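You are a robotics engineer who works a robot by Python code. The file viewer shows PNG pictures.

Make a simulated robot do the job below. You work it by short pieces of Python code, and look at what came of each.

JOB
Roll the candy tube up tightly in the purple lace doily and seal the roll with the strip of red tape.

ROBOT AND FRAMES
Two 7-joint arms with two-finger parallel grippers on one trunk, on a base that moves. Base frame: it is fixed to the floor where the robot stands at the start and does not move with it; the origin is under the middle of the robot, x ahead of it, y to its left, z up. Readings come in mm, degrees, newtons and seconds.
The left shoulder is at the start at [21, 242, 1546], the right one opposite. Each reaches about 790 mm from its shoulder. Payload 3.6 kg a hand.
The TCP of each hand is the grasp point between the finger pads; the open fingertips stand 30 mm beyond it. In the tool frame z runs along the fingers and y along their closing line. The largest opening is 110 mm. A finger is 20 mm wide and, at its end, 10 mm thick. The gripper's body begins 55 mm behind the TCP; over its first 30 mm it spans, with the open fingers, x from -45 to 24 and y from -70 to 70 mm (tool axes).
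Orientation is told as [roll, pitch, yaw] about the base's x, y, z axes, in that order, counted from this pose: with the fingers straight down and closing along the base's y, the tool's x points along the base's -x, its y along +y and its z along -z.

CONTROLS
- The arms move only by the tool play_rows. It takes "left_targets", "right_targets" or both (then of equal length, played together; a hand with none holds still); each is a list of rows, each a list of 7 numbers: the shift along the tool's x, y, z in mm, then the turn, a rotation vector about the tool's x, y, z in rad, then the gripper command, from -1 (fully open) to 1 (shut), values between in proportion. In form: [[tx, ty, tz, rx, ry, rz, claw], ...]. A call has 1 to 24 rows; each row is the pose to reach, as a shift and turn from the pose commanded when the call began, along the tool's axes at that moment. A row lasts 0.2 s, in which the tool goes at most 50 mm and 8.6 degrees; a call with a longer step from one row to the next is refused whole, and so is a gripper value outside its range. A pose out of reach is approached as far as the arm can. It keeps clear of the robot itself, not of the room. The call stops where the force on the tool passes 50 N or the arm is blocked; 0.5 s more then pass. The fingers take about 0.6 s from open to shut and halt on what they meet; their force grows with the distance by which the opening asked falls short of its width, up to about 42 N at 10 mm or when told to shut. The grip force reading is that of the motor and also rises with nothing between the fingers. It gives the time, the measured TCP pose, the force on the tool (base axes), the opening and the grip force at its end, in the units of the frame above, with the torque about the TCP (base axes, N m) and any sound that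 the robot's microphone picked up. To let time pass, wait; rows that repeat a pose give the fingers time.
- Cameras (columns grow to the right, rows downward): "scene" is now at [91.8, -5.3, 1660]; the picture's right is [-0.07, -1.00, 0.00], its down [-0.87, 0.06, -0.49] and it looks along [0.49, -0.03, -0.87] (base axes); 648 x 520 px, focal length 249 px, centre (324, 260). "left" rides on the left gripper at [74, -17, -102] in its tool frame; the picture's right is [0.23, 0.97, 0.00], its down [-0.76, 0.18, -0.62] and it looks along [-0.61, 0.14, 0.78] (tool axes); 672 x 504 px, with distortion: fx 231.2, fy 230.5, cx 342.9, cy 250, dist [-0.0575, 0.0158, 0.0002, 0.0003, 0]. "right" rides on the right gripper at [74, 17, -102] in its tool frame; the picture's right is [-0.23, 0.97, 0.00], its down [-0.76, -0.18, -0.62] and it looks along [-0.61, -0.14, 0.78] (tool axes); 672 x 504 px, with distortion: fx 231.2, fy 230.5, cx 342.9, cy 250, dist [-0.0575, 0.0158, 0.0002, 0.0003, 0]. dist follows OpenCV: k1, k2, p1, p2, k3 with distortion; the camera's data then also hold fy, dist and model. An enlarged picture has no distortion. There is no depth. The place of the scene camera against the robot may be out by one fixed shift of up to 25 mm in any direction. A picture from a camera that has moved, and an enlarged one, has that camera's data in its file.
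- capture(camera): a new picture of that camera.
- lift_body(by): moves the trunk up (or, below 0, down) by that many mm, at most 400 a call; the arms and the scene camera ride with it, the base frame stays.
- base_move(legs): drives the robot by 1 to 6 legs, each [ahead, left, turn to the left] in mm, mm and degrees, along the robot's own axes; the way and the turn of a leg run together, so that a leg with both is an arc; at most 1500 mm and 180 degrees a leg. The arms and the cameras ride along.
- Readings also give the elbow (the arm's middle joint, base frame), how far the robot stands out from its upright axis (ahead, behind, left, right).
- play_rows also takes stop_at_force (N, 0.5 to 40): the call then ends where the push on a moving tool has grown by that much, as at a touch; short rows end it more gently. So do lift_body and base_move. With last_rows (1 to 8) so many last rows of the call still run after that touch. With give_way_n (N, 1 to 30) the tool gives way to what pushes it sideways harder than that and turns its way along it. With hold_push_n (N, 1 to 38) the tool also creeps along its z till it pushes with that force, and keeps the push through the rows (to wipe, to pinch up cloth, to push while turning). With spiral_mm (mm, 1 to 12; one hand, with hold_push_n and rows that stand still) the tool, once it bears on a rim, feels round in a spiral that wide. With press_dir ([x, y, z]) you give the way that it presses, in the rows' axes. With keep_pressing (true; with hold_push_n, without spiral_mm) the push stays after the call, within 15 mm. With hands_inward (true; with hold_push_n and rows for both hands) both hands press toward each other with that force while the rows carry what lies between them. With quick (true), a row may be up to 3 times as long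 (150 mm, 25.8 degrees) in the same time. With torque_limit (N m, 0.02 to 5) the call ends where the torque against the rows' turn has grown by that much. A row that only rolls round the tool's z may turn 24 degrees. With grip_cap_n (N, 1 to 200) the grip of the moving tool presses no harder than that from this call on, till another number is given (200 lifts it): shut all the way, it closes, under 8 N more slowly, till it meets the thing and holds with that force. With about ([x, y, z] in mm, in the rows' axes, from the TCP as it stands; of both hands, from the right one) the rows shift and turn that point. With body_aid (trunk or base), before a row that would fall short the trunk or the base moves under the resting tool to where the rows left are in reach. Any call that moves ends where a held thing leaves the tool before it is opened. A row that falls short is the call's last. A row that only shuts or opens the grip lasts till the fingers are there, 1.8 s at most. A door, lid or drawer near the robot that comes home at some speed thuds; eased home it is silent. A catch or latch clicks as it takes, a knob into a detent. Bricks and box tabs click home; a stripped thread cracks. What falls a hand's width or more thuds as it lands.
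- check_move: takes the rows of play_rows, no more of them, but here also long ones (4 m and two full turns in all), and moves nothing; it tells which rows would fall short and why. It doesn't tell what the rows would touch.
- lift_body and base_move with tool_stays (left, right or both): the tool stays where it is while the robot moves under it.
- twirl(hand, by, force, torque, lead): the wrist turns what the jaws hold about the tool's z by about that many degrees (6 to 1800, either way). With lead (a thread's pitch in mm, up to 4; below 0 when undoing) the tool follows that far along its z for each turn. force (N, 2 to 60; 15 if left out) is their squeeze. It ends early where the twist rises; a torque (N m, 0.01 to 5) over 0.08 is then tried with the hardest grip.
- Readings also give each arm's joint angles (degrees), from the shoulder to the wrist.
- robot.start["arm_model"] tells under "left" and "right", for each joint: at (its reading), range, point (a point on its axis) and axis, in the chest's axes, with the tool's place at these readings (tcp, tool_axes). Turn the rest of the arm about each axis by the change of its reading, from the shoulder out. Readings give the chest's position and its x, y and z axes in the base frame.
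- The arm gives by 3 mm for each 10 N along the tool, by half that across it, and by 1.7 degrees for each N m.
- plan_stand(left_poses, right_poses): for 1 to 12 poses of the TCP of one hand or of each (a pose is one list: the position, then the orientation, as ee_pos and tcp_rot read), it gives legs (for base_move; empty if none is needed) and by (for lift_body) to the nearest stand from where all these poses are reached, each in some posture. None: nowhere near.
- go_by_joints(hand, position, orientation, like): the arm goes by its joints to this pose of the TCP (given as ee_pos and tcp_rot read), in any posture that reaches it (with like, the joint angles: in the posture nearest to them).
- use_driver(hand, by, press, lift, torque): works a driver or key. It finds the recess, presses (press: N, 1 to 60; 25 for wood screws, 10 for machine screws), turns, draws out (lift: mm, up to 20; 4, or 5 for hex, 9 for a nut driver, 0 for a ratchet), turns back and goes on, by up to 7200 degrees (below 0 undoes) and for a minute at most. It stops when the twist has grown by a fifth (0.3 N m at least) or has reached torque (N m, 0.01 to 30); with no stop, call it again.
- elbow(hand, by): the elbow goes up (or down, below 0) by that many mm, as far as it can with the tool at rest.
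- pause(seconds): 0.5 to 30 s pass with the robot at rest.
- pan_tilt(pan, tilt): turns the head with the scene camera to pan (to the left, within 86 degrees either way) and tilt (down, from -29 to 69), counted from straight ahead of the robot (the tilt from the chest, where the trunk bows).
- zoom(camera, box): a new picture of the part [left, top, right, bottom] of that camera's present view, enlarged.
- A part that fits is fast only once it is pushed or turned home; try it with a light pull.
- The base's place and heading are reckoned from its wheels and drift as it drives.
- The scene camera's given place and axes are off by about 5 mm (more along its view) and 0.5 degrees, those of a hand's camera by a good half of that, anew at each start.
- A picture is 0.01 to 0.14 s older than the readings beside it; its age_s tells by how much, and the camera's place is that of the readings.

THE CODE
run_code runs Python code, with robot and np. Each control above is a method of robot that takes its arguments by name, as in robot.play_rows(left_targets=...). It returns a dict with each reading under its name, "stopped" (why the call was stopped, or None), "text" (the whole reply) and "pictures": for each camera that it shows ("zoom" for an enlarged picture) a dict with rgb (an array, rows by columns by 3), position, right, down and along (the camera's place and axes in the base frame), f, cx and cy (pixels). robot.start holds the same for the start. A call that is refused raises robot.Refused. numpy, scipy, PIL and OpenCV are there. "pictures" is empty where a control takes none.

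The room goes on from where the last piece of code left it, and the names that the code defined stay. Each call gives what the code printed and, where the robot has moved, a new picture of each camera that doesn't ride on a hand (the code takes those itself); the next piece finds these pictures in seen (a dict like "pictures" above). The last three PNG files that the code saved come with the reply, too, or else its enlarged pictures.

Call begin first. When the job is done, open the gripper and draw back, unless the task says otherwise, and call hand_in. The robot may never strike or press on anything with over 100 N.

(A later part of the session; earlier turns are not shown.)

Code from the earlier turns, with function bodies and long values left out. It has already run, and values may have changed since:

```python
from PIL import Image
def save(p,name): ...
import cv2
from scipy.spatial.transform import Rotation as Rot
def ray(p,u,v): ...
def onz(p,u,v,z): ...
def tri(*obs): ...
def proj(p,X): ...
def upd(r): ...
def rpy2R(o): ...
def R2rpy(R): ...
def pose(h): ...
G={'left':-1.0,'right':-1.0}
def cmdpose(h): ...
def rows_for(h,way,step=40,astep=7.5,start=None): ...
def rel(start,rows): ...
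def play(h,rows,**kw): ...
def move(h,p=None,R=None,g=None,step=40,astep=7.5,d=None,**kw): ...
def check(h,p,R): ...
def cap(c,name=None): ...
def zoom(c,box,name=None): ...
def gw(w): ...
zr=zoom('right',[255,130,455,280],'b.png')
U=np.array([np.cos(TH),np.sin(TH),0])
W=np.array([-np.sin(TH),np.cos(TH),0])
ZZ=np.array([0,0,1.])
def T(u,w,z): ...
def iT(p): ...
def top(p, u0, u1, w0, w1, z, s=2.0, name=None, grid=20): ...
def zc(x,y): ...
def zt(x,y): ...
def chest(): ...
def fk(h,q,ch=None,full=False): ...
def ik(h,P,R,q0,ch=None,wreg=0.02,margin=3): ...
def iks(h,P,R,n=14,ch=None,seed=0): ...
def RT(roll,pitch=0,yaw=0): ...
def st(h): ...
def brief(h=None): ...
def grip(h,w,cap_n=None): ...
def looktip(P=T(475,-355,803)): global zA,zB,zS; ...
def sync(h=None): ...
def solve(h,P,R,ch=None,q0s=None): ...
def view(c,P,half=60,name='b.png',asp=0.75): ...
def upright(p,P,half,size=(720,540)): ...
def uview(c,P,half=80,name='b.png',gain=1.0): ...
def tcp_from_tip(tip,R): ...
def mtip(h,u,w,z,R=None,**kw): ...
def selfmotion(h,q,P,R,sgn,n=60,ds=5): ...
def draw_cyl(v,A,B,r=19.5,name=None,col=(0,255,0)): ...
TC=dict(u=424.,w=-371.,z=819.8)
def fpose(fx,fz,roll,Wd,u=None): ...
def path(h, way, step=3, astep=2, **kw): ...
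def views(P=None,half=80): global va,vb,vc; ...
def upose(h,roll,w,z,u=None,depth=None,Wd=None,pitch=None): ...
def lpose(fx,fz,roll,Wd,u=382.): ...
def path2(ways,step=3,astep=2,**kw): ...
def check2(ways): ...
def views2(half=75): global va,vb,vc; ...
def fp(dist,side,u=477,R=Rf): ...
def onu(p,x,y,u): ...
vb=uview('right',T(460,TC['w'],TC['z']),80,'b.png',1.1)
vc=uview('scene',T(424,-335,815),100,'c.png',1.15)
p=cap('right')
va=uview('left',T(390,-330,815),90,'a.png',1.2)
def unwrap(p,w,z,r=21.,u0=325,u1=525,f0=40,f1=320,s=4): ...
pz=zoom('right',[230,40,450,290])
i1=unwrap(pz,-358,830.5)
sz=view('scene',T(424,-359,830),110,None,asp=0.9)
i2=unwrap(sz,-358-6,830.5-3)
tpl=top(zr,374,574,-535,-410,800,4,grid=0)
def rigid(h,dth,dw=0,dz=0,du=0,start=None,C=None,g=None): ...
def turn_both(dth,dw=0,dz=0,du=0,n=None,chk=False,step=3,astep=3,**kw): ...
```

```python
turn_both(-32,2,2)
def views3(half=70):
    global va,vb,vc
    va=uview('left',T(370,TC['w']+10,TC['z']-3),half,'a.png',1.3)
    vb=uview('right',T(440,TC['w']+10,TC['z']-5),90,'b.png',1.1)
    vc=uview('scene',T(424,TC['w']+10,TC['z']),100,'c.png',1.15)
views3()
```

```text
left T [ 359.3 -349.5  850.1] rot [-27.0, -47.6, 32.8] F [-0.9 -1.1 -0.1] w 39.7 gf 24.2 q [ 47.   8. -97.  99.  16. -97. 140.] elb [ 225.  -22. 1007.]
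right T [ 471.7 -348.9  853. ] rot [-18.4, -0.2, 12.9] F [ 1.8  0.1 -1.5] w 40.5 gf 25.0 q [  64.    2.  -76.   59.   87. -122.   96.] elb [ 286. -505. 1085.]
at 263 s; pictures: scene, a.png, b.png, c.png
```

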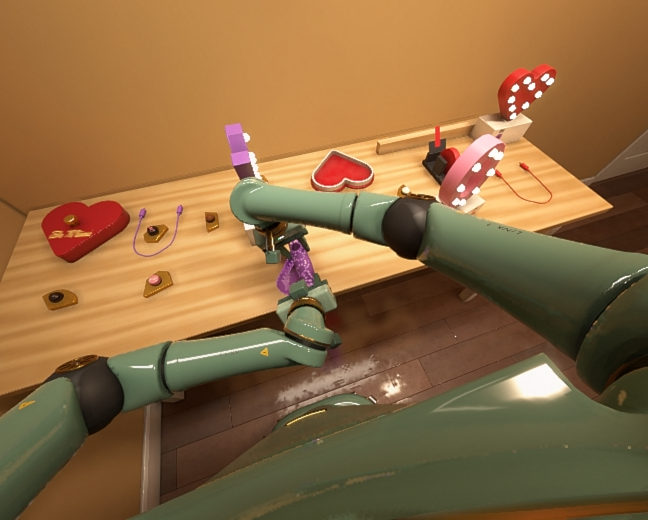

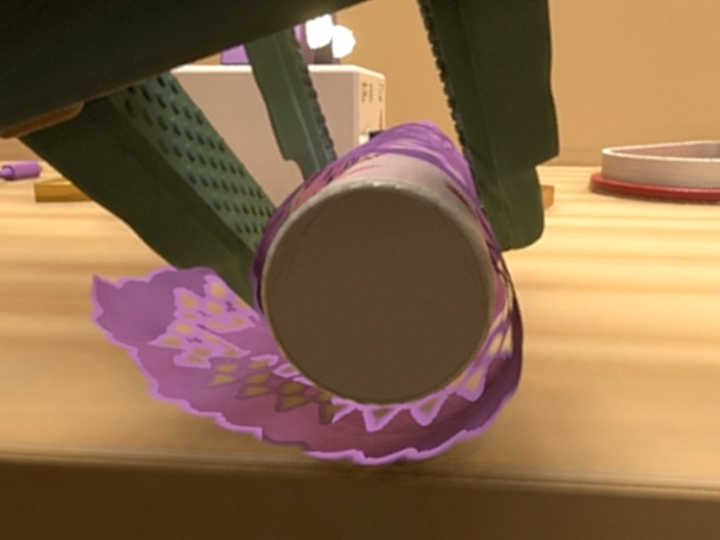

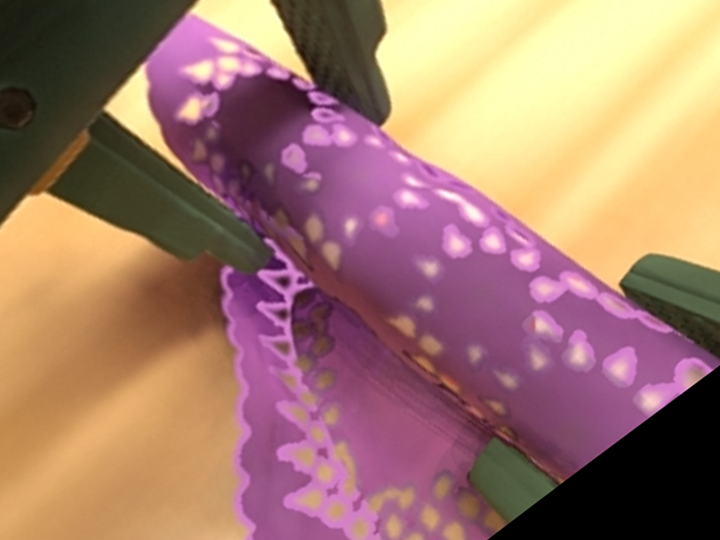

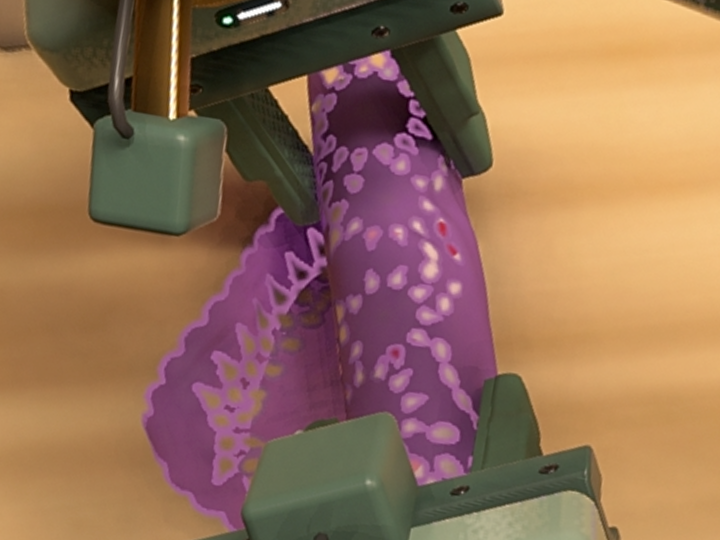

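```python
def centre_from(h,depth):
    p,R=pose(h); tip=p+30*R[:,2]
    y=R[:,1]; roll=np.degrees(np.arctan2(y[2],y@W)); rad=RT(roll)[:,2]
    pitch=np.degrees(np.arcsin(R[:,2]@U))
    d=depth-10*abs(np.sin(np.radians(pitch)))
    return iT(tip-rad*d).round(1),round(roll,1)
print(centre_from('left',7),centre_from('right',8),TC)
def regrip(h,roll_to,u,Wd=50,depth=7,cap=28,shallow=3,close=True):
    c,r0=centre_from(h,depth)
    grip(h,Wd,200); sync(h)
    n=max(1,int(abs(roll_to-r0)/7))
    way=[upose(h,r0+(roll_to-r0)*i/n,TC['w'],TC['z'],u=c[0]+(u-c[0])*i/n,depth=depth+(shallow-depth)*min(1,2*i/n),Wd=Wd) for i in range(1,n+1)]
    way+=[upose(h,roll_to,TC['w'],TC['z'],u=u,depth=depth,Wd=Wd-3)]
    path(h,way,step=3,astep=4); sync(h)
    if close: grip(h,0,cap); sync(h)
TC.update(w=-356.5,z=831.5)
regrip('right',22,472,Wd=52,close=False)
views3()
```

```text
(array([ 382.5, -355.8,  831.4]), np.float64(-17.8)) (array([ 471.8, -355.8,  832.1]), np.float64(-18.4)) {'u': 424.0, 'w': -357.0, 'z': 832.0}
right T [ 470.8 -350.2  854.3] rot [-18.3, -0.1, 12.9] F [0.7 0.3 0.7] w 51.9 gf 0.1 q [  64.    2.  -76.   59.   87. -122.   96.] elb [ 284. -507. 1082.]
right T [ 473.5 -364.2  853. ] rot [21.8, 0.1, 13.1] F [ 0.4 -0.8 -0.3] w 49.1 gf 0.2 q [ 51.  20. -57.  75.  91. -91.  67.] elb [ 243. -611. 1044.]
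at 268 s; pictures: scene, a.png, b.png, c.png
```

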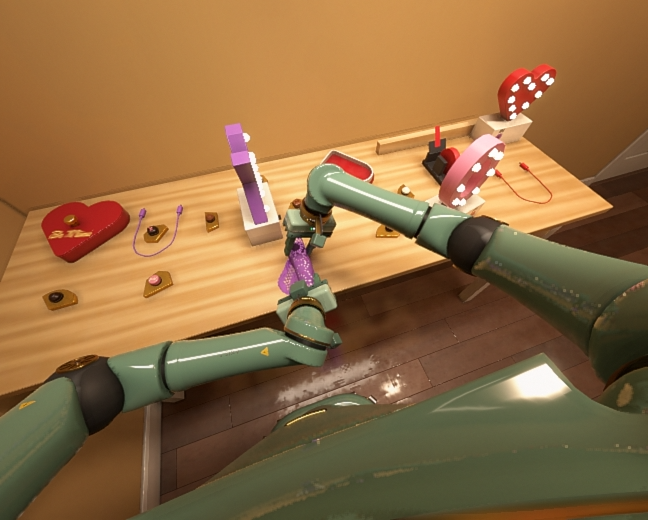

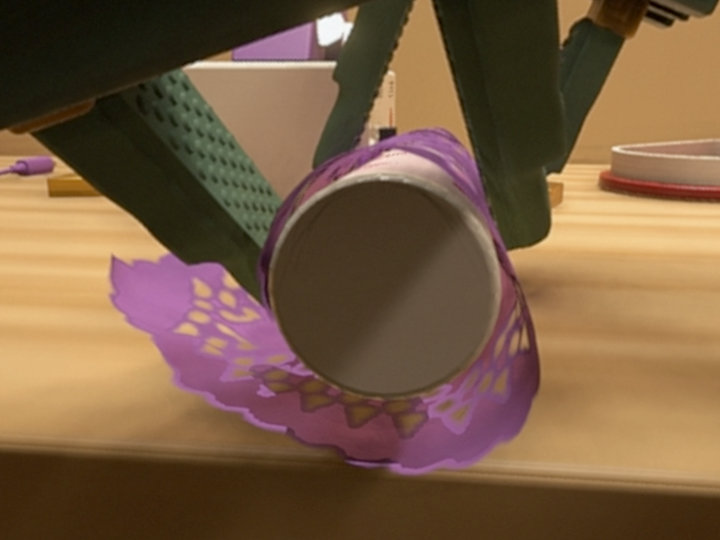

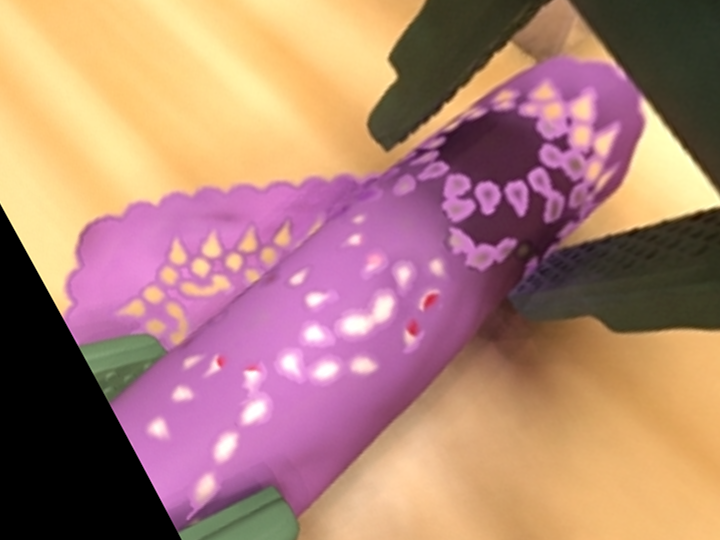

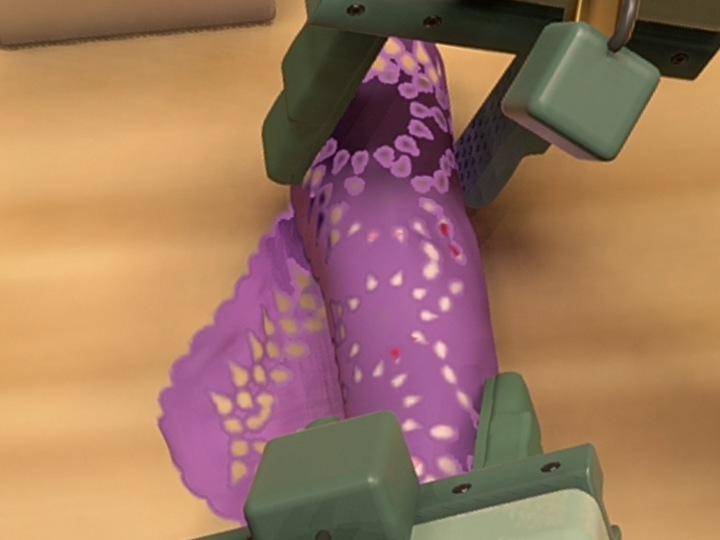

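```python
grip('right',0,28); sync('right')
print(centre_from('right',7))
va=uview('left',T(370,TC['w']+10,TC['z']-3),70,'c.png',1.3)
regrip('left',18,382,Wd=51,close=False)
va=uview('left',T(370,TC['w']+10,TC['z']-3),70,'a.png',1.3)
vb=uview('scene',T(424,TC['w']+10,TC['z']),100,'b.png',1.15)
```

```text
right T [ 473.7 -364.2  852.8] rot [21.8, 0.0, 13.1] F [ 1.2 -1.8 -0.3] w 40.2 gf 24.7 q [ 51.  20. -57.  75.  91. -91.  67.] elb [ 242. -613. 1046.]
(array([ 473.7, -355.7,  831.4]), np.float64(21.8))
left T [ 360.7 -348.8  851.5] rot [-27.1, -47.3, 33.3] F [-0.6 -0.1  0.3] w 50.6 gf 0.0 q [ 47.   8. -97.  99.  16. -97. 140.] elb [ 221.  -25. 1007.]
left T [ 357.3 -364.6  849.2] rot [26.9, -47.1, -7.6] F [-0.8  0.4  0.2] w 46.9 gf 0.2 q [  43.   -8.  -93.   81.   32. -127.  124.] elb [ 206. -113.  999.]
at 272 s; pictures: scene, c.png, a.png, b.png
```

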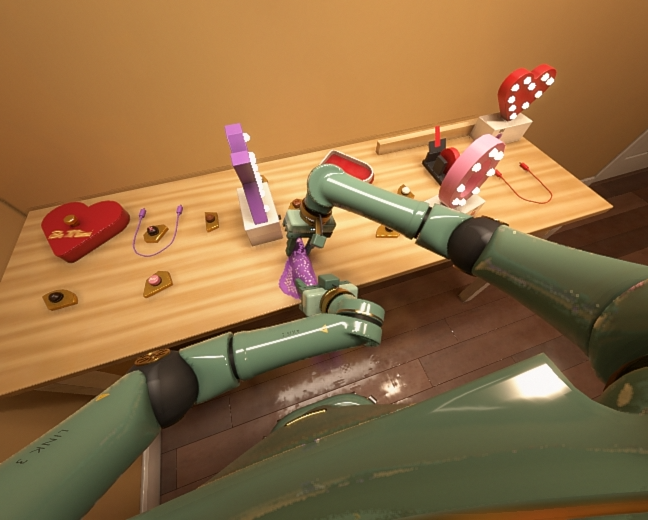

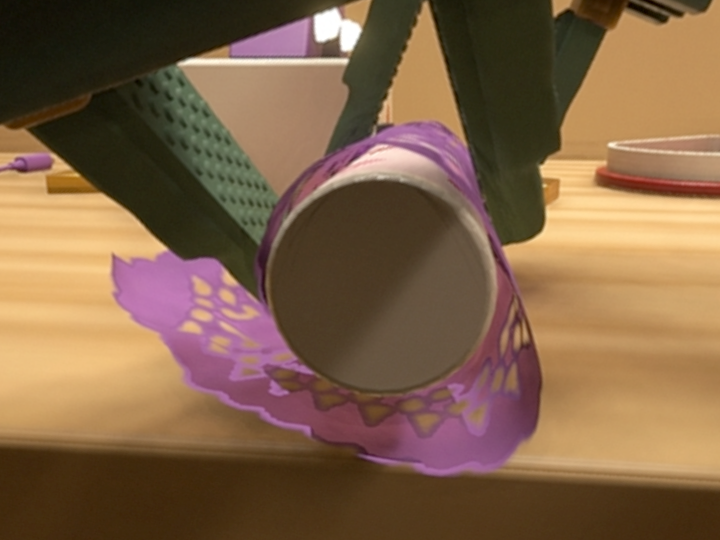

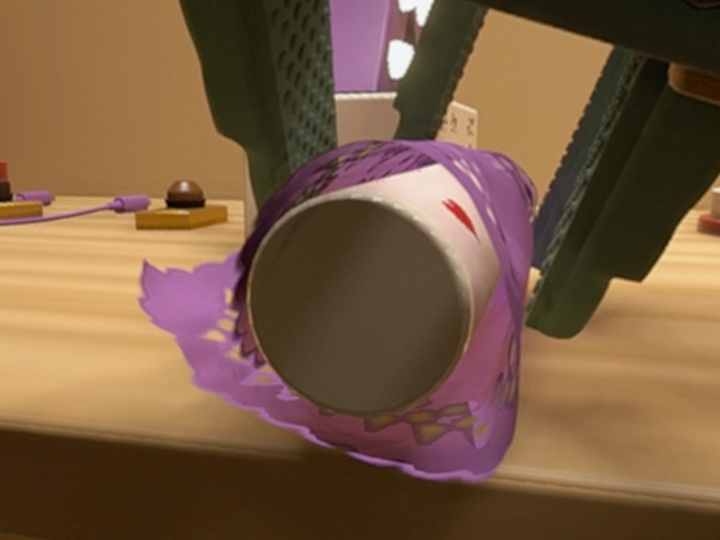

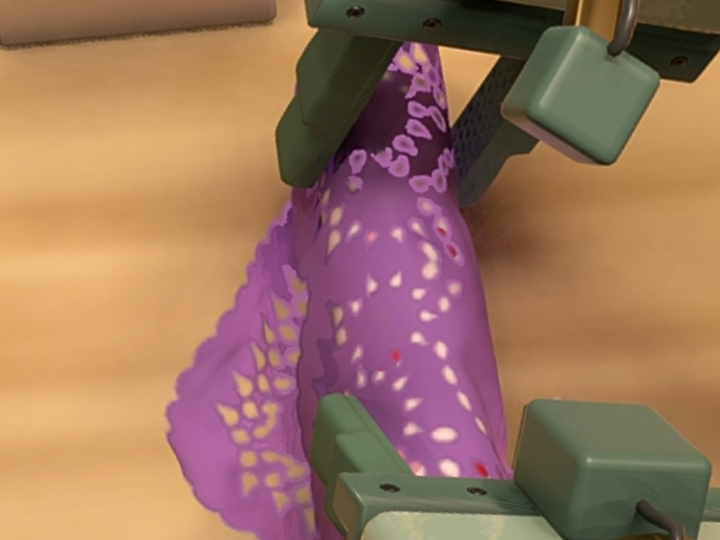

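```python
pts=[onu(va,*pt,350.5).round(1) for pt in [(248,303),(470,305),(360,195),(362,414)]]
print(pts, 'centre',(pts[0][1]+pts[1][1])/2,(pts[2][2]+pts[3][2])/2, centre_from('left',7))
```

```text
[array([ 350.5, -331.3,  825.2]), array([ 350.5, -370. ,  827. ]), array([ 350.5, -351.6,  844.4]), array([ 350.5, -352. ,  806.7])] centre -350.65 825.55 (array([ 380.5, -358.6,  830.3]), np.float64(17.9))
at 272 s; pictures: none, as the robot has not moved
```

```python
sync('left')
path('left',[upose('left',14,-354.5,827,u=384,depth=0,Wd=49),upose('left',18,-354.3,827,u=384,depth=4,Wd=46),upose('left',22,-354.3,827,u=384,depth=7.5,Wd=43)],step=1.2,astep=1.5); sync('left')
va=uview('left',T(370,TC['w']+10,TC['z']-3),70,'c.png',1.3)
grip('left',0,28); sync('left')
print(centre_from('left',7),centre_from('right',7))
va=uview('left',T(370,TC['w']+10,TC['z']-3),70,'a.png',1.3)
vb=uview('scene',T(424,TC['w']+10,TC['z']),100,'b.png',1.15)
```

```text
left T [ 360.8 -360.4  845.3] rot [32.4, -45.0, -11.2] F [ 0.6  0.4 -0.5] w 42.7 gf 0.0 q [  43.   -9.  -93.   78.   33. -128.  123.] elb [ 202. -120. 1002.]
left T [ 360.7 -360.9  845.6] rot [32.5, -44.9, -11.3] F [ 0.2  0.7 -0.6] w 39.9 gf 25.2 q [  43.  -10.  -93.   78.   33. -128.  122.] elb [ 202. -121. 1002.]
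(array([ 383.6, -353.3,  827.1]), np.float64(22.4)) (array([ 473.3, -355.3,  831.3]), np.float64(21.8))
at 277 s; pictures: scene, c.png, a.png, b.png
```

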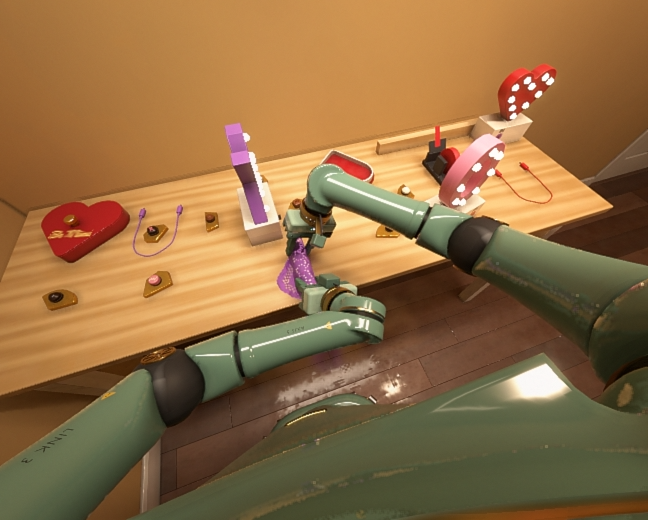

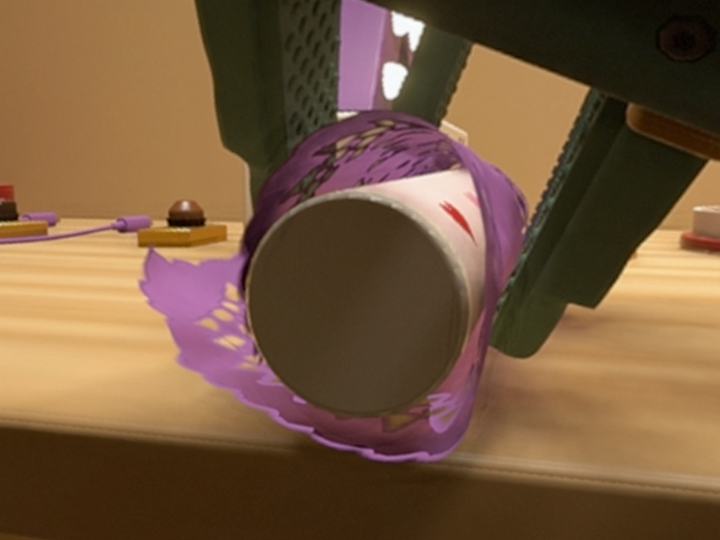

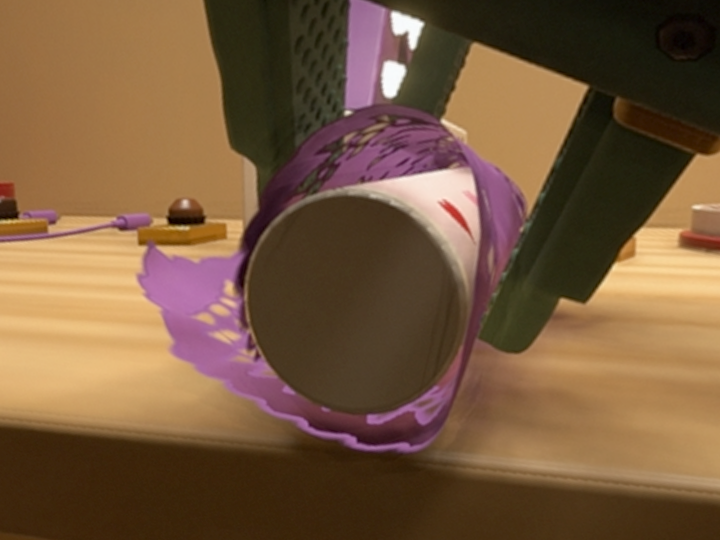

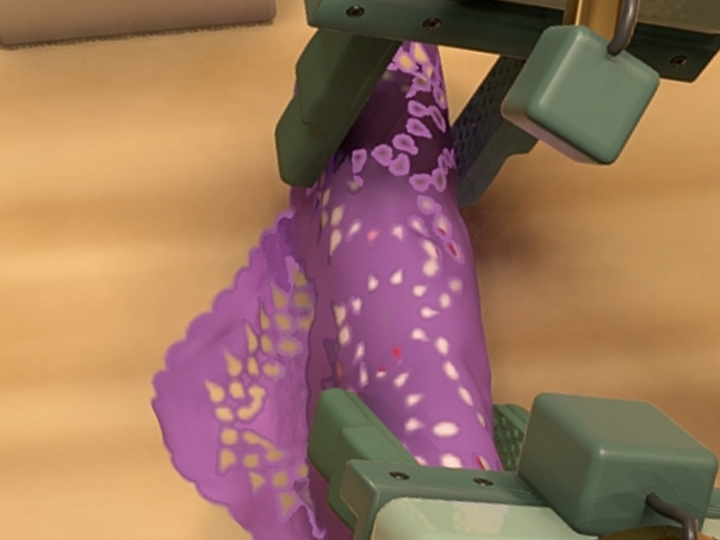

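```python
def goto_both(roll=None,w=None,z=None,du=0,depth=(7,7),n=4,step=2,astep=3,chk=False,**kw):
    """each hand keeps its hold; its own piece of the axis goes to (w,z), its roll to roll"""
    st0={}
    for h,d in zip(('left','right'),depth):
        c,r0=centre_from(h,d); st0[h]=(pose(h),c,r0)
    if not chk: sync()
    ways=[]
    for i in range(1,n+1):
        row=[]
        for k,h in enumerate(('left','right')):
            ps,c,r0=st0[h]
            rr=roll[k] if isinstance(roll,tuple) else roll
            zz=z[k] if isinstance(z,tuple) else z
            f=i/n
            row.append(rigid(h,0 if rr is None else (rr-r0)*f,0 if w is None else (w-c[1])*f,0 if zz is None else (zz-c[2])*f,du*f,start=ps,C=T(0,c[1],c[2])))
        ways.append(tuple(row))
    if chk: check2(ways); return
    r=path2(ways,step=step,astep=astep,**kw); sync()
    cl,cr=centre_from('left',depth[0]),centre_from('right',depth[1]); print(cl,cr)
    TC['w']=(cl[0][1]+cr[0][1])/2;TC['z']=(cl[0][2]+cr[0][2])/2
    return r
goto_both(roll=18,w=-368,z=824)
va=uview('left',T(370,TC['w']+10,TC['z']-3),70,'c.png',1.3)
goto_both(roll=16,w=-378,z=821)
va=uview('left',T(370,TC['w']+10,TC['z']-3),70,'a.png',1.3)
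vb=uview('scene',T(424,TC['w']+10,TC['z']),100,'b.png',1.15)
```

```text
left T [ 360.3 -373.9  843.3] rot [26.6, -46.3, -7.0] F [ 1.6 -1.5 -0.8] w 39.9 gf 25.1 q [  44.  -10.  -93.   77.   32. -124.  123.] elb [ 206. -124. 1005.]
right T [ 472.1 -374.9  845.4] rot [18.2, 0.3, 13.0] F [-0.1  1.2  3.3] w 40.2 gf 25.0 q [ 52.  21. -58.  75.  90. -93.  68.] elb [ 244. -611. 1049.]
(array([ 383.1, -367.8,  824.2]), np.float64(18.0)) (array([ 471.9, -367.7,  823.5]), np.float64(18.2))
left T [ 362.4 -384.9  840.9] rot [24.0, -47.0, -5.3] F [ 3.4 -1.9 -0.6] w 39.9 gf 25.3 q [  44.  -12.  -95.   75.   32. -121.  125.] elb [ 206. -131. 1008.]
right T [ 473.1 -384.7  842.7] rot [16.2, 0.3, 13.0] F [-3.4  1.6  2.6] w 40.2 gf 24.6 q [ 52.  21. -59.  75.  89. -94.  69.] elb [ 245. -615. 1047.]
(array([ 385.3, -379.4,  821.6]), np.float64(16.1)) (array([ 472.9, -378.3,  820.6]), np.float64(16.2))
at 281 s; pictures: scene, c.png, a.png, b.png
```

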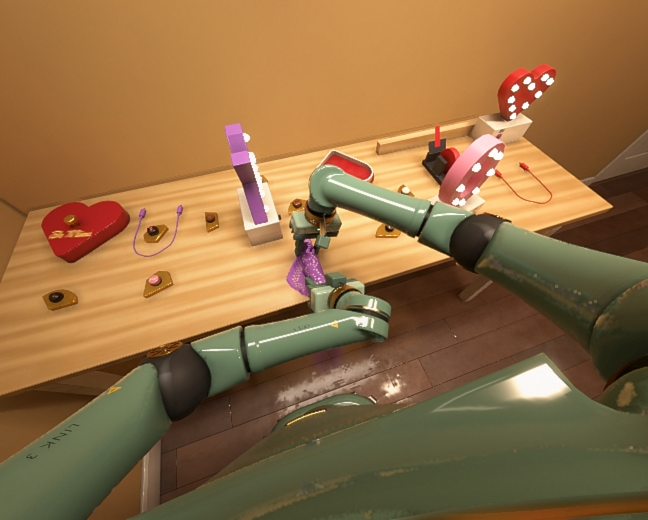

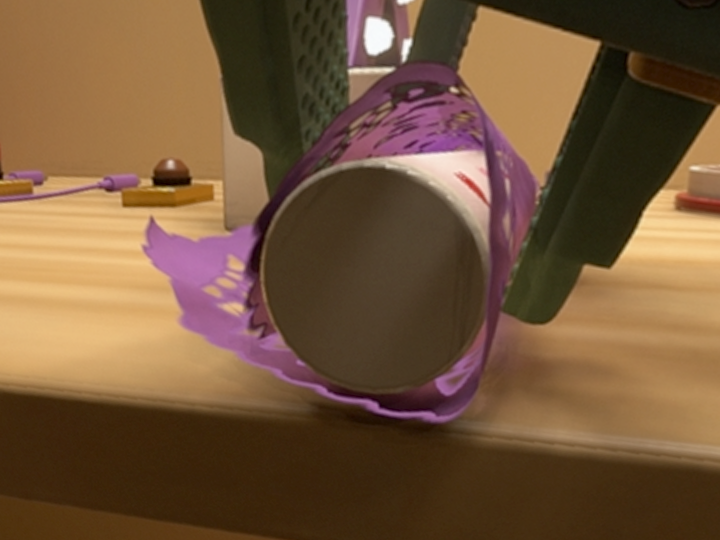

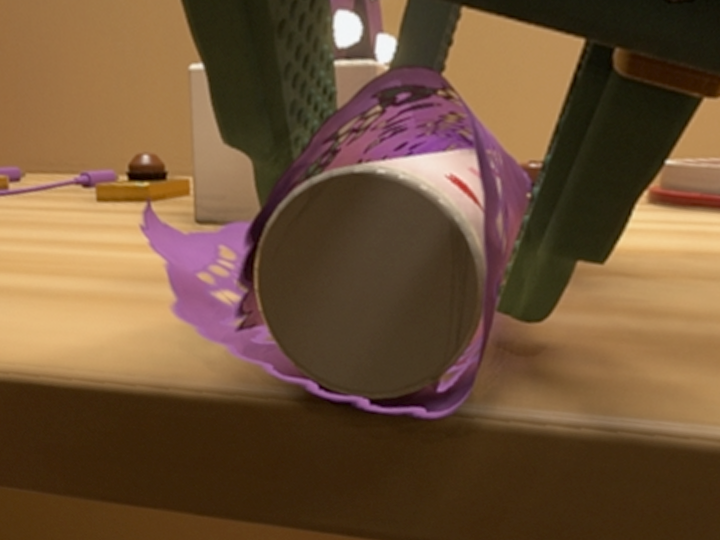

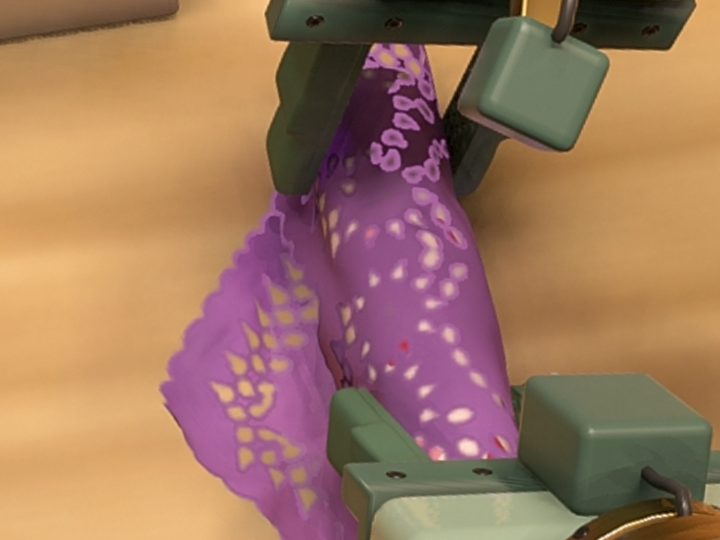

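```python
grip('left',62,200); sync('left')
va=uview('left',T(370,TC['w']+10,TC['z']-3),70,'c.png',1.3)
path('left',[upose('left',12,TC['w'],TC['z']+45,u=372)],step=4); sync('left')
grip('right',62,200); sync('right')
va=uview('left',T(380,TC['w']+5,TC['z']),85,'a.png',1.3)
vb=uview('scene',T(424,TC['w']+10,TC['z']),110,'b.png',1.15)
```

```text
left T [ 361.7 -383.1  839.9] rot [24.0, -47.4, -5.0] F [-0.1 -0.4  0.2] w 61.7 gf 0.1 q [  44.  -12.  -95.   75.   31. -121.  125.] elb [ 204. -134. 1008.]
left T [ 349.  -382.4  888.9] rot [18.3, -48.3, -0.9] F [-1.1 -0.  -0.4] w 61.7 gf 0.1 q [  43.   -9.  -89.   88.   34. -131.  126.] elb [ 205. -118. 1002.]
right T [ 473.3 -386.5  842.1] rot [16.3, 0.1, 13.0] F [-0.3  0.1 -0.4] w 62.2 gf 0.1 q [ 52.  21. -59.  75.  89. -94.  69.] elb [ 245. -615. 1047.]
at 286 s; pictures: scene, c.png, a.png, b.png
```

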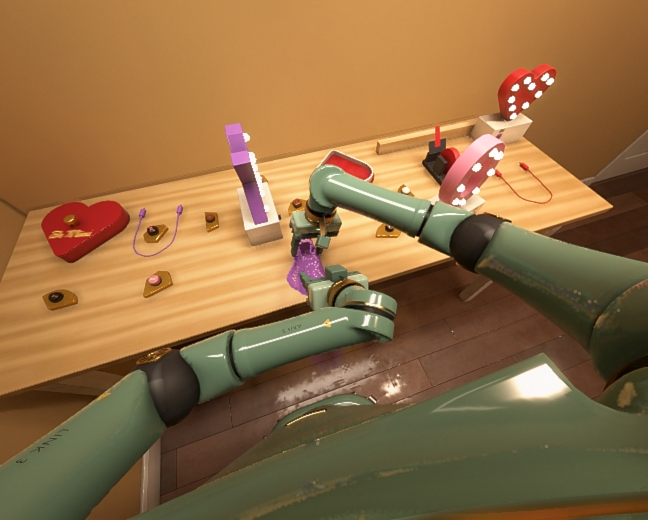

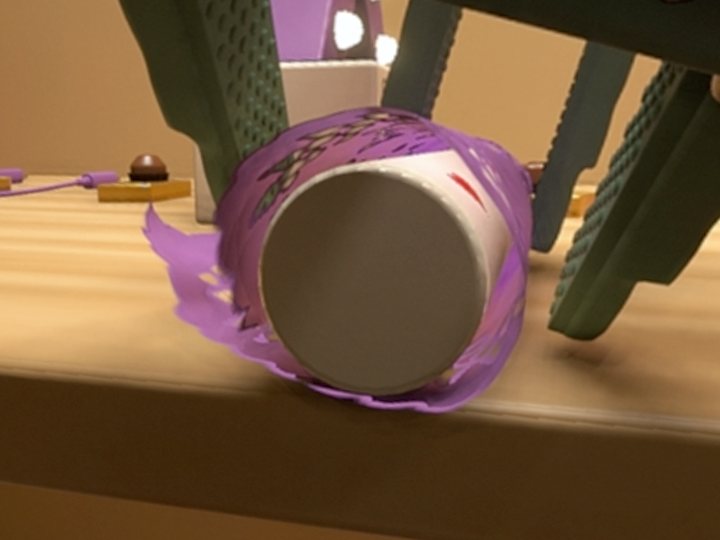

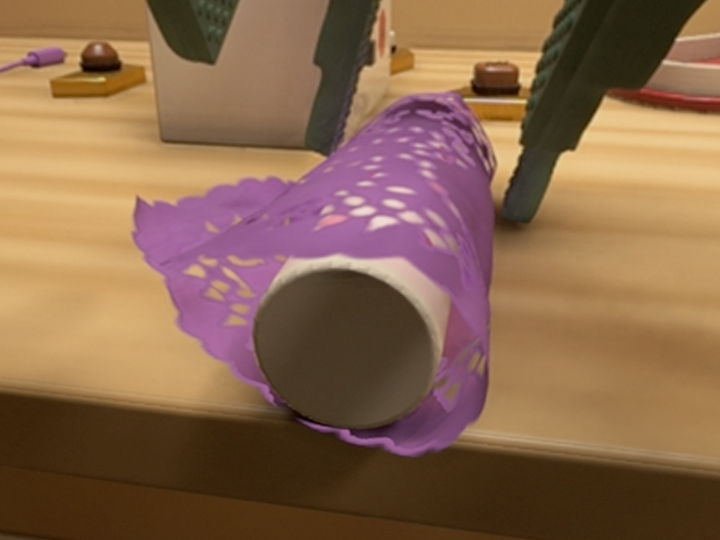

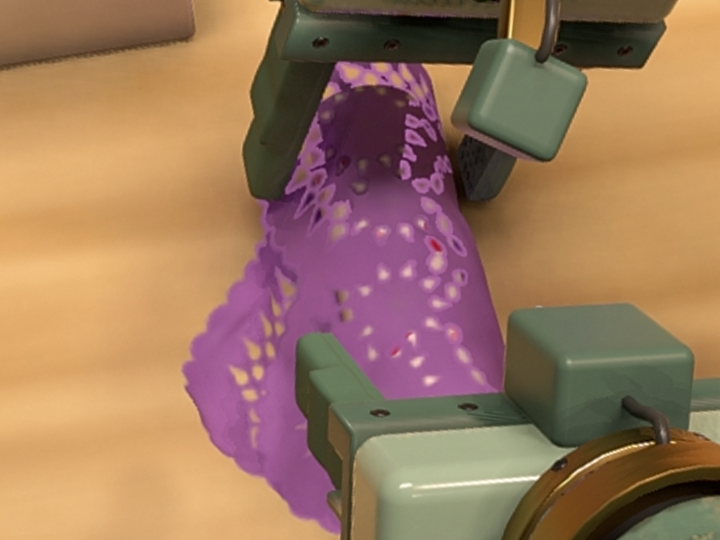

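```python
path('left',[upose('left',-10,TC['w']+40,TC['z']+60,u=362)],step=10,astep=5); sync('left')
path('right',[upose('right',16,TC['w']-6,TC['z']+25,u=472),upose('right',16,TC['w']-25,TC['z']+70,u=472)],step=4); sync('right')
va=uview('left',T(390,TC['w'],TC['z']+10),100,'a.png',1.2)
vb=uview('right',T(430,TC['w'],TC['z']),120,'b.png',1.0)
vc=uview('scene',T(424,TC['w']+10,TC['z']),130,'c.png',1.15)
```

```text
left T [ 338.6 -335.4  901.3] rot [-15.5, -49.0, 24.6] F [-0.6 -0.2 -0.8] w 61.7 gf 0.1 q [  43.    8.  -90.  110.   26. -117.  134.] elb [211. -27. 997.]
right T [ 470.9 -408.4  916. ] rot [15.6, 0.2, 13.0] F [ 0.3  1.  -0.4] w 62.2 gf 0.1 q [  58.   28.  -59.   86.  100. -104.   79.] elb [ 254. -650. 1080.]
at 292 s; pictures: scene, a.png, b.png, c.png
```

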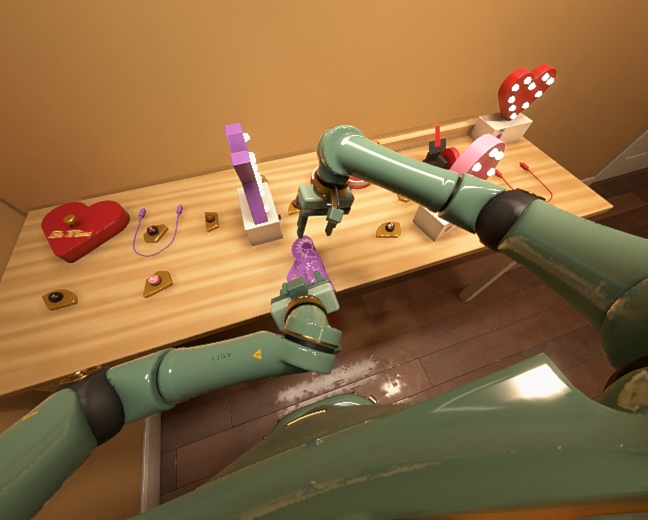

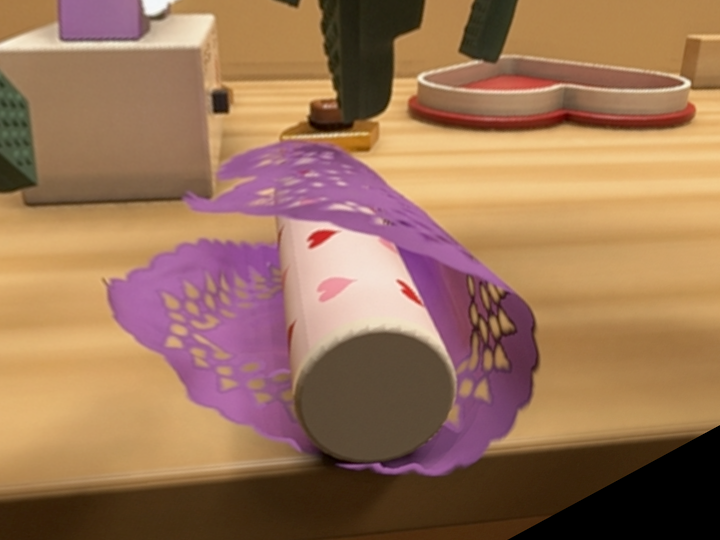

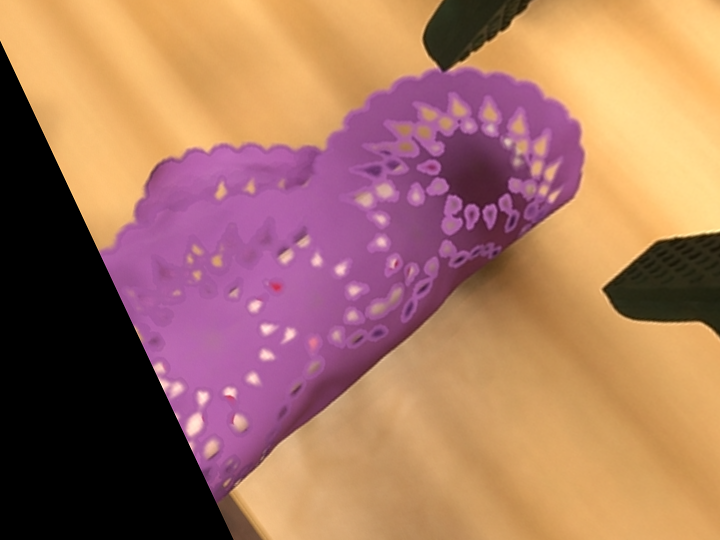

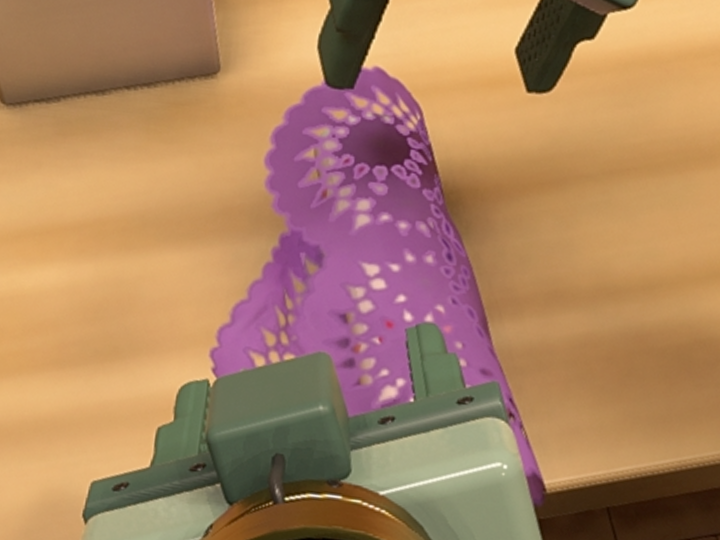

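```python
path('left',[upose('left',-30,-250,850,u=385)],step=12,astep=5); sync('left')
path('right',[upose('right',0,-395,915,u=450,Wd=110)],step=12,astep=5); sync('right')
grip('right',110)
va=uview('left',T(400,-360,820),100,'a.png',1.2)
pR=cap('right'); top(pR,310,540,-450,-250,803,3.4,'b.png',grid=10)
vc=uview('scene',T(424,-360,820),130,'c.png',1.15)
```

```text
left T [ 362.8 -239.7  869.7] rot [-42.1, -41.6, 43.9] F [ 0.  -0.7  0.7] w 61.7 gf 0.1 q [ 49.  33. -98. 118.   5. -81. 145.] elb [ 210.  104. 1038.]
right T [ 449.1 -393.8  938.6] rot [0.2, -0.4, 13.0] F [0.4 0.2 0.6] w 109.9 gf 0.1 q [  67.   24.  -70.   91.  103. -118.  100.] elb [ 281. -630. 1108.]
right T [ 449.3 -393.9  938.4] rot [0.2, -0.3, 12.9] F [ 0.3  0.5 -0.5] w 109.9 gf 0.0 q [  67.   24.  -70.   91.  104. -118.  100.] elb [ 281. -630. 1108.]
at 296 s; pictures: scene, a.png, b.png, c.png
```

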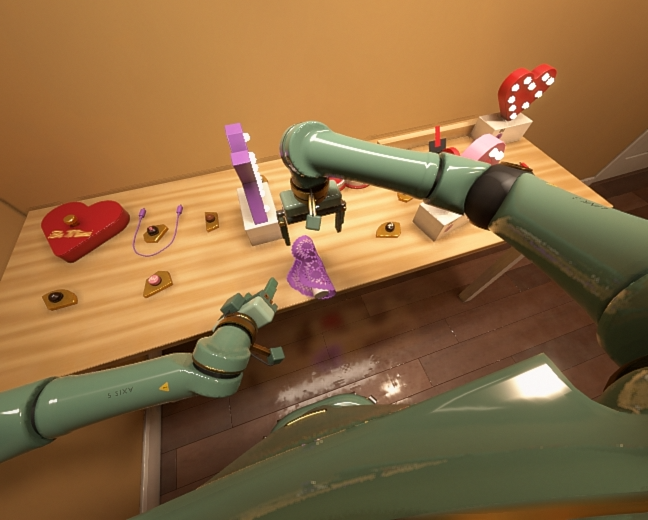

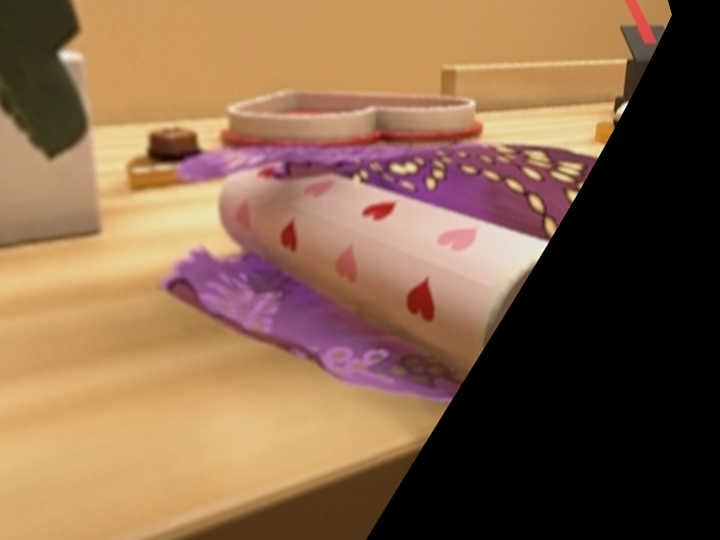

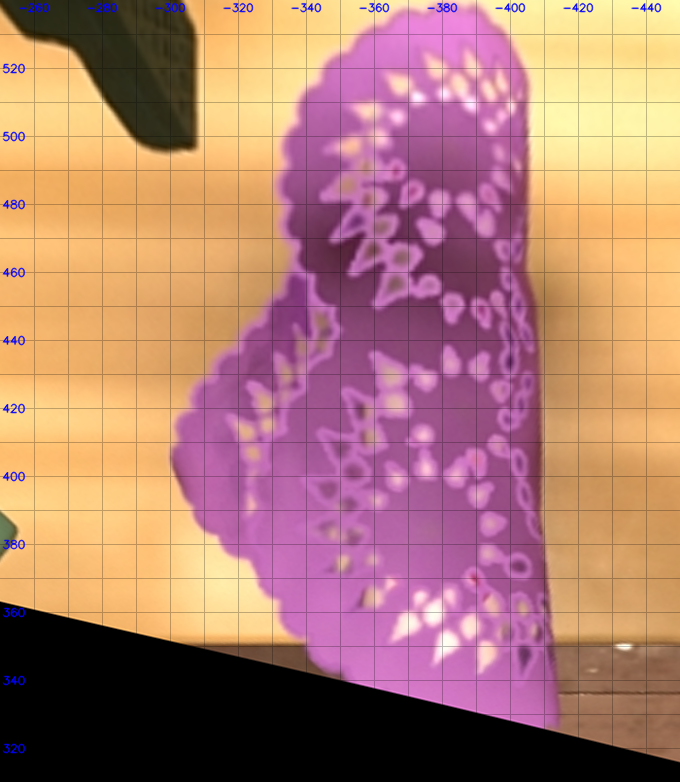

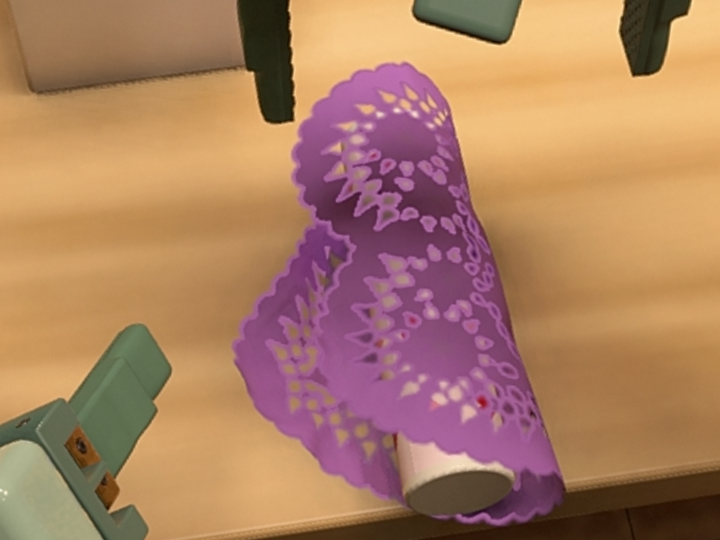

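```python
grip('left',0,200); sync('left')
TC.update(w=-379.,z=820.)
path('left',[lpose(52,8,-20,0,u=352)],step=10,astep=5); sync('left')
va=uview('left',T(370,-375,825),80,None,1.2)
A=T(350,-379,820);B=T(498,-379,820)
draw_cyl(va,A,B,name='a.png');
vc=uview('scene',T(424,-360,820),130,'c.png',1.15)
```

```text
left T [ 363.1 -239.6  869.3] rot [-42.1, -41.5, 43.9] F [-0.1 -0.8 -0.1] w 0.2 gf 32.1 q [ 49.  33. -98. 118.   5. -81. 145.] elb [ 208.  103. 1038.]
left T [ 329.6 -318.4  852.9] rot [-29.9, -46.1, 35.6] F [-0.4  0.4  0. ] w 0.2 gf 31.8 q [ 42.  15. -96. 109.  12. -99. 141.] elb [201.  14. 996.]
at 299 s; pictures: scene, a.png, c.png
```

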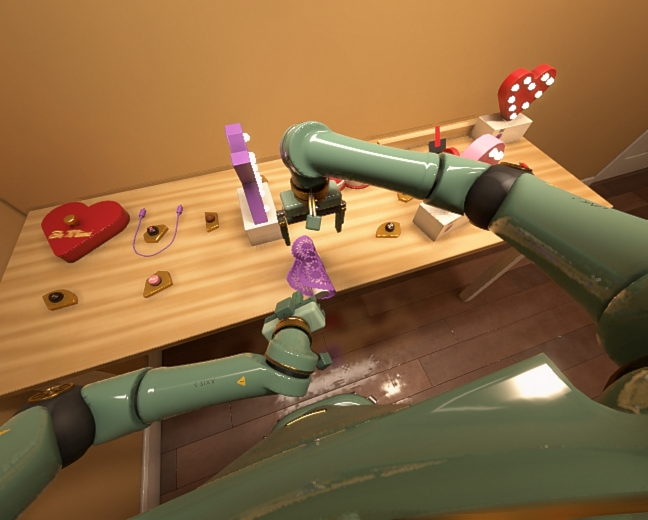

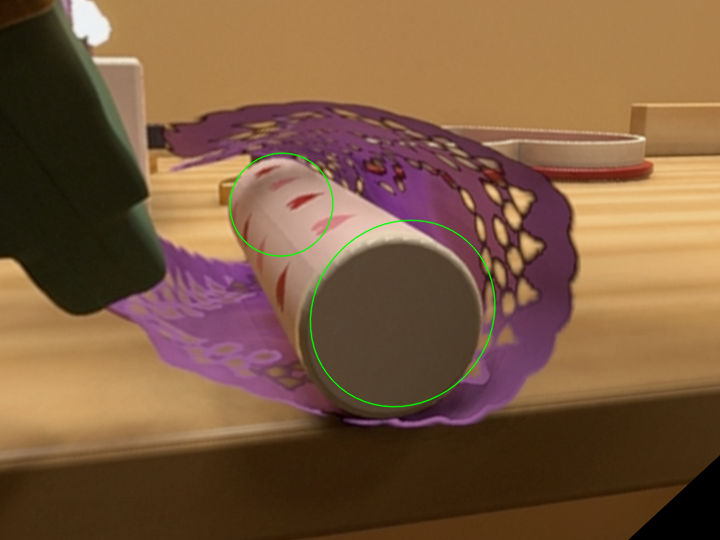

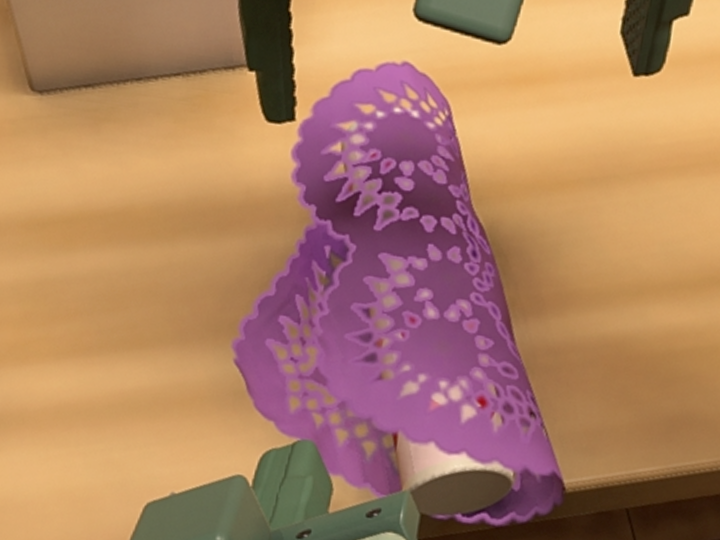

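```python
grip('right',0,200); sync('right')
mtip('right',484,-379,875,RT(0),step=12)
mtip('right',484,-379,848,RT(0),step=3)
mtip('right',484,-379,836,RT(0),step=1,stop_at_force=2.5)
r=upd(robot.play_rows(right_targets=[[0,0,0,0,0,0,1]]*4,hold_push_n=5,keep_pressing=True)); sync('right'); st('right')
va=uview('left',T(370,-375,825),80,'a.png',1.2)
vc=uview('scene',T(424,-360,820),130,'c.png',1.15)
```

```text
right T [ 450.6 -395.   938.2] rot [0.2, -0.2, 12.8] F [ 0.1 -0.2 -0.5] w 0.0 gf 29.6 q [  67.   24.  -70.   90.  104. -118.  100.] elb [ 281. -631. 1108.]
right T [ 483.9 -378.2  903.9] rot [-0.3, 0.2, 13.4] F [0.5 1.  0.3] w 0.0 gf 29.6 q [  65.   17.  -69.   75.   96. -113.   89.] elb [ 287. -587. 1098.]
   tip [ 483.8 -378.3  873.9]
right T [ 483.4 -379.6  879.3] rot [-0.1, -0.1, 12.9] F [-0.7  0.2  0. ] w 0.0 gf 29.3 q [  63.   16.  -69.   73.   92. -109.   86.] elb [ 282. -588. 1089.]
   tip [ 483.5 -379.6  849.3]
STOP stopped in row 14 (right hand): the force on the tool changed by as much as was asked; the commanded pose now lies on the row's line, as far along as the tool got
right T [ 484.4 -378.9  868.9] rot [0.3, -0.2, 12.9] F [-0.6 -0.3  1.6] w 0.0 gf 29.5 q [  62.   16.  -69.   72.   90. -107.   84.] elb [ 278. -585. 1084.]
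   tip [ 484.5 -378.7  838.9]
right T [ 484.5 -378.8  868.8] rot [0.3, -0.2, 12.9] F [-0.9 -0.6  6.3] w 0.0 gf 29.5 q [  62.   16.  -69.   71.   90. -107.   84.] elb [ 278. -585. 1084.]
at 308 s; pictures: scene, a.png, c.png
```

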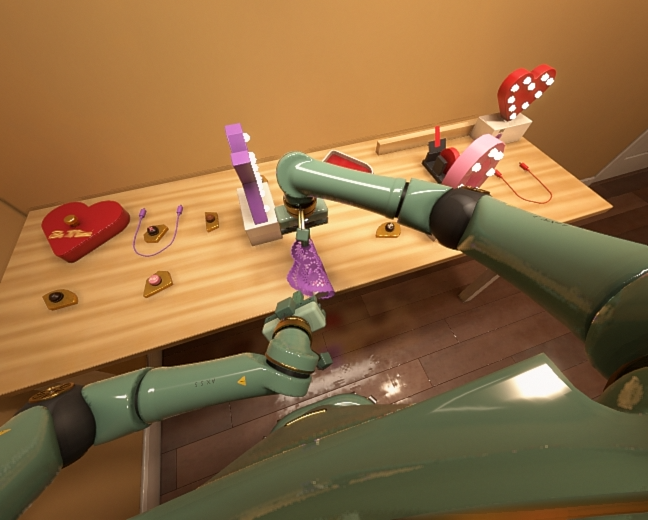

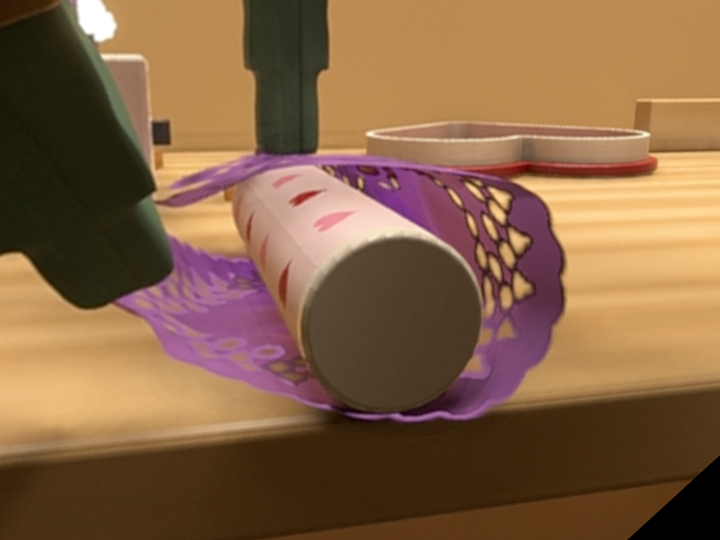

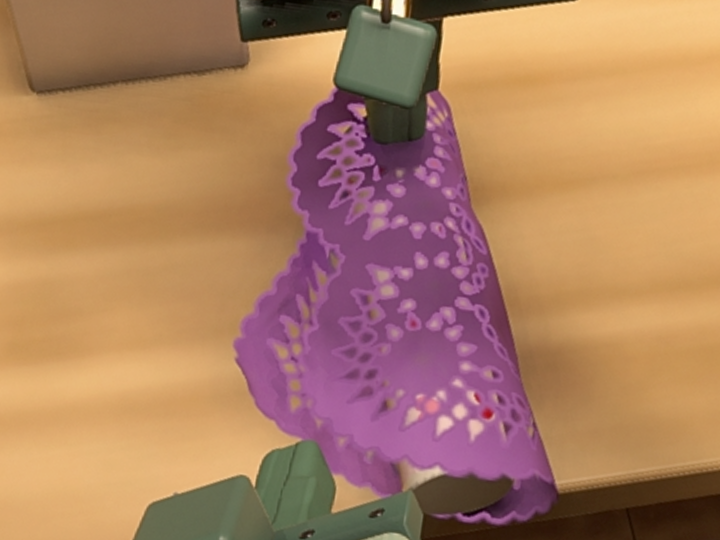

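```python
path('left',[lpose(44,-8,-10,0,u=354),lpose(33,-8,-10,0,u=358)],step=4); sync('left')
va=uview('left',T(370,-375,825),80,'b.png',1.2)
path('left',[lpose(22,-8,-10,0,u=358)],step=1.5); sync('left')
va=uview('left',T(370,-375,825),80,'a.png',1.2)
vc=uview('scene',T(424,-360,820),130,'c.png',1.15)
```

```text
left T [ 335.5 -341.8  837.5] rot [-15.1, -49.0, 24.7] F [-0.3  0.8  0.2] w 0.2 gf 32.6 q [  42.    7.  -95.   99.   18. -106.  136.] elb [201. -32. 988.]
left T [ 334.7 -351.6  839.5] rot [-15.2, -48.9, 24.6] F [-0.5 -0.4  0. ] w 0.2 gf 32.2 q [  41.    5.  -95.   98.   18. -106.  135.] elb [200. -44. 987.]
at 312 s; pictures: scene, b.png, a.png, c.png
```

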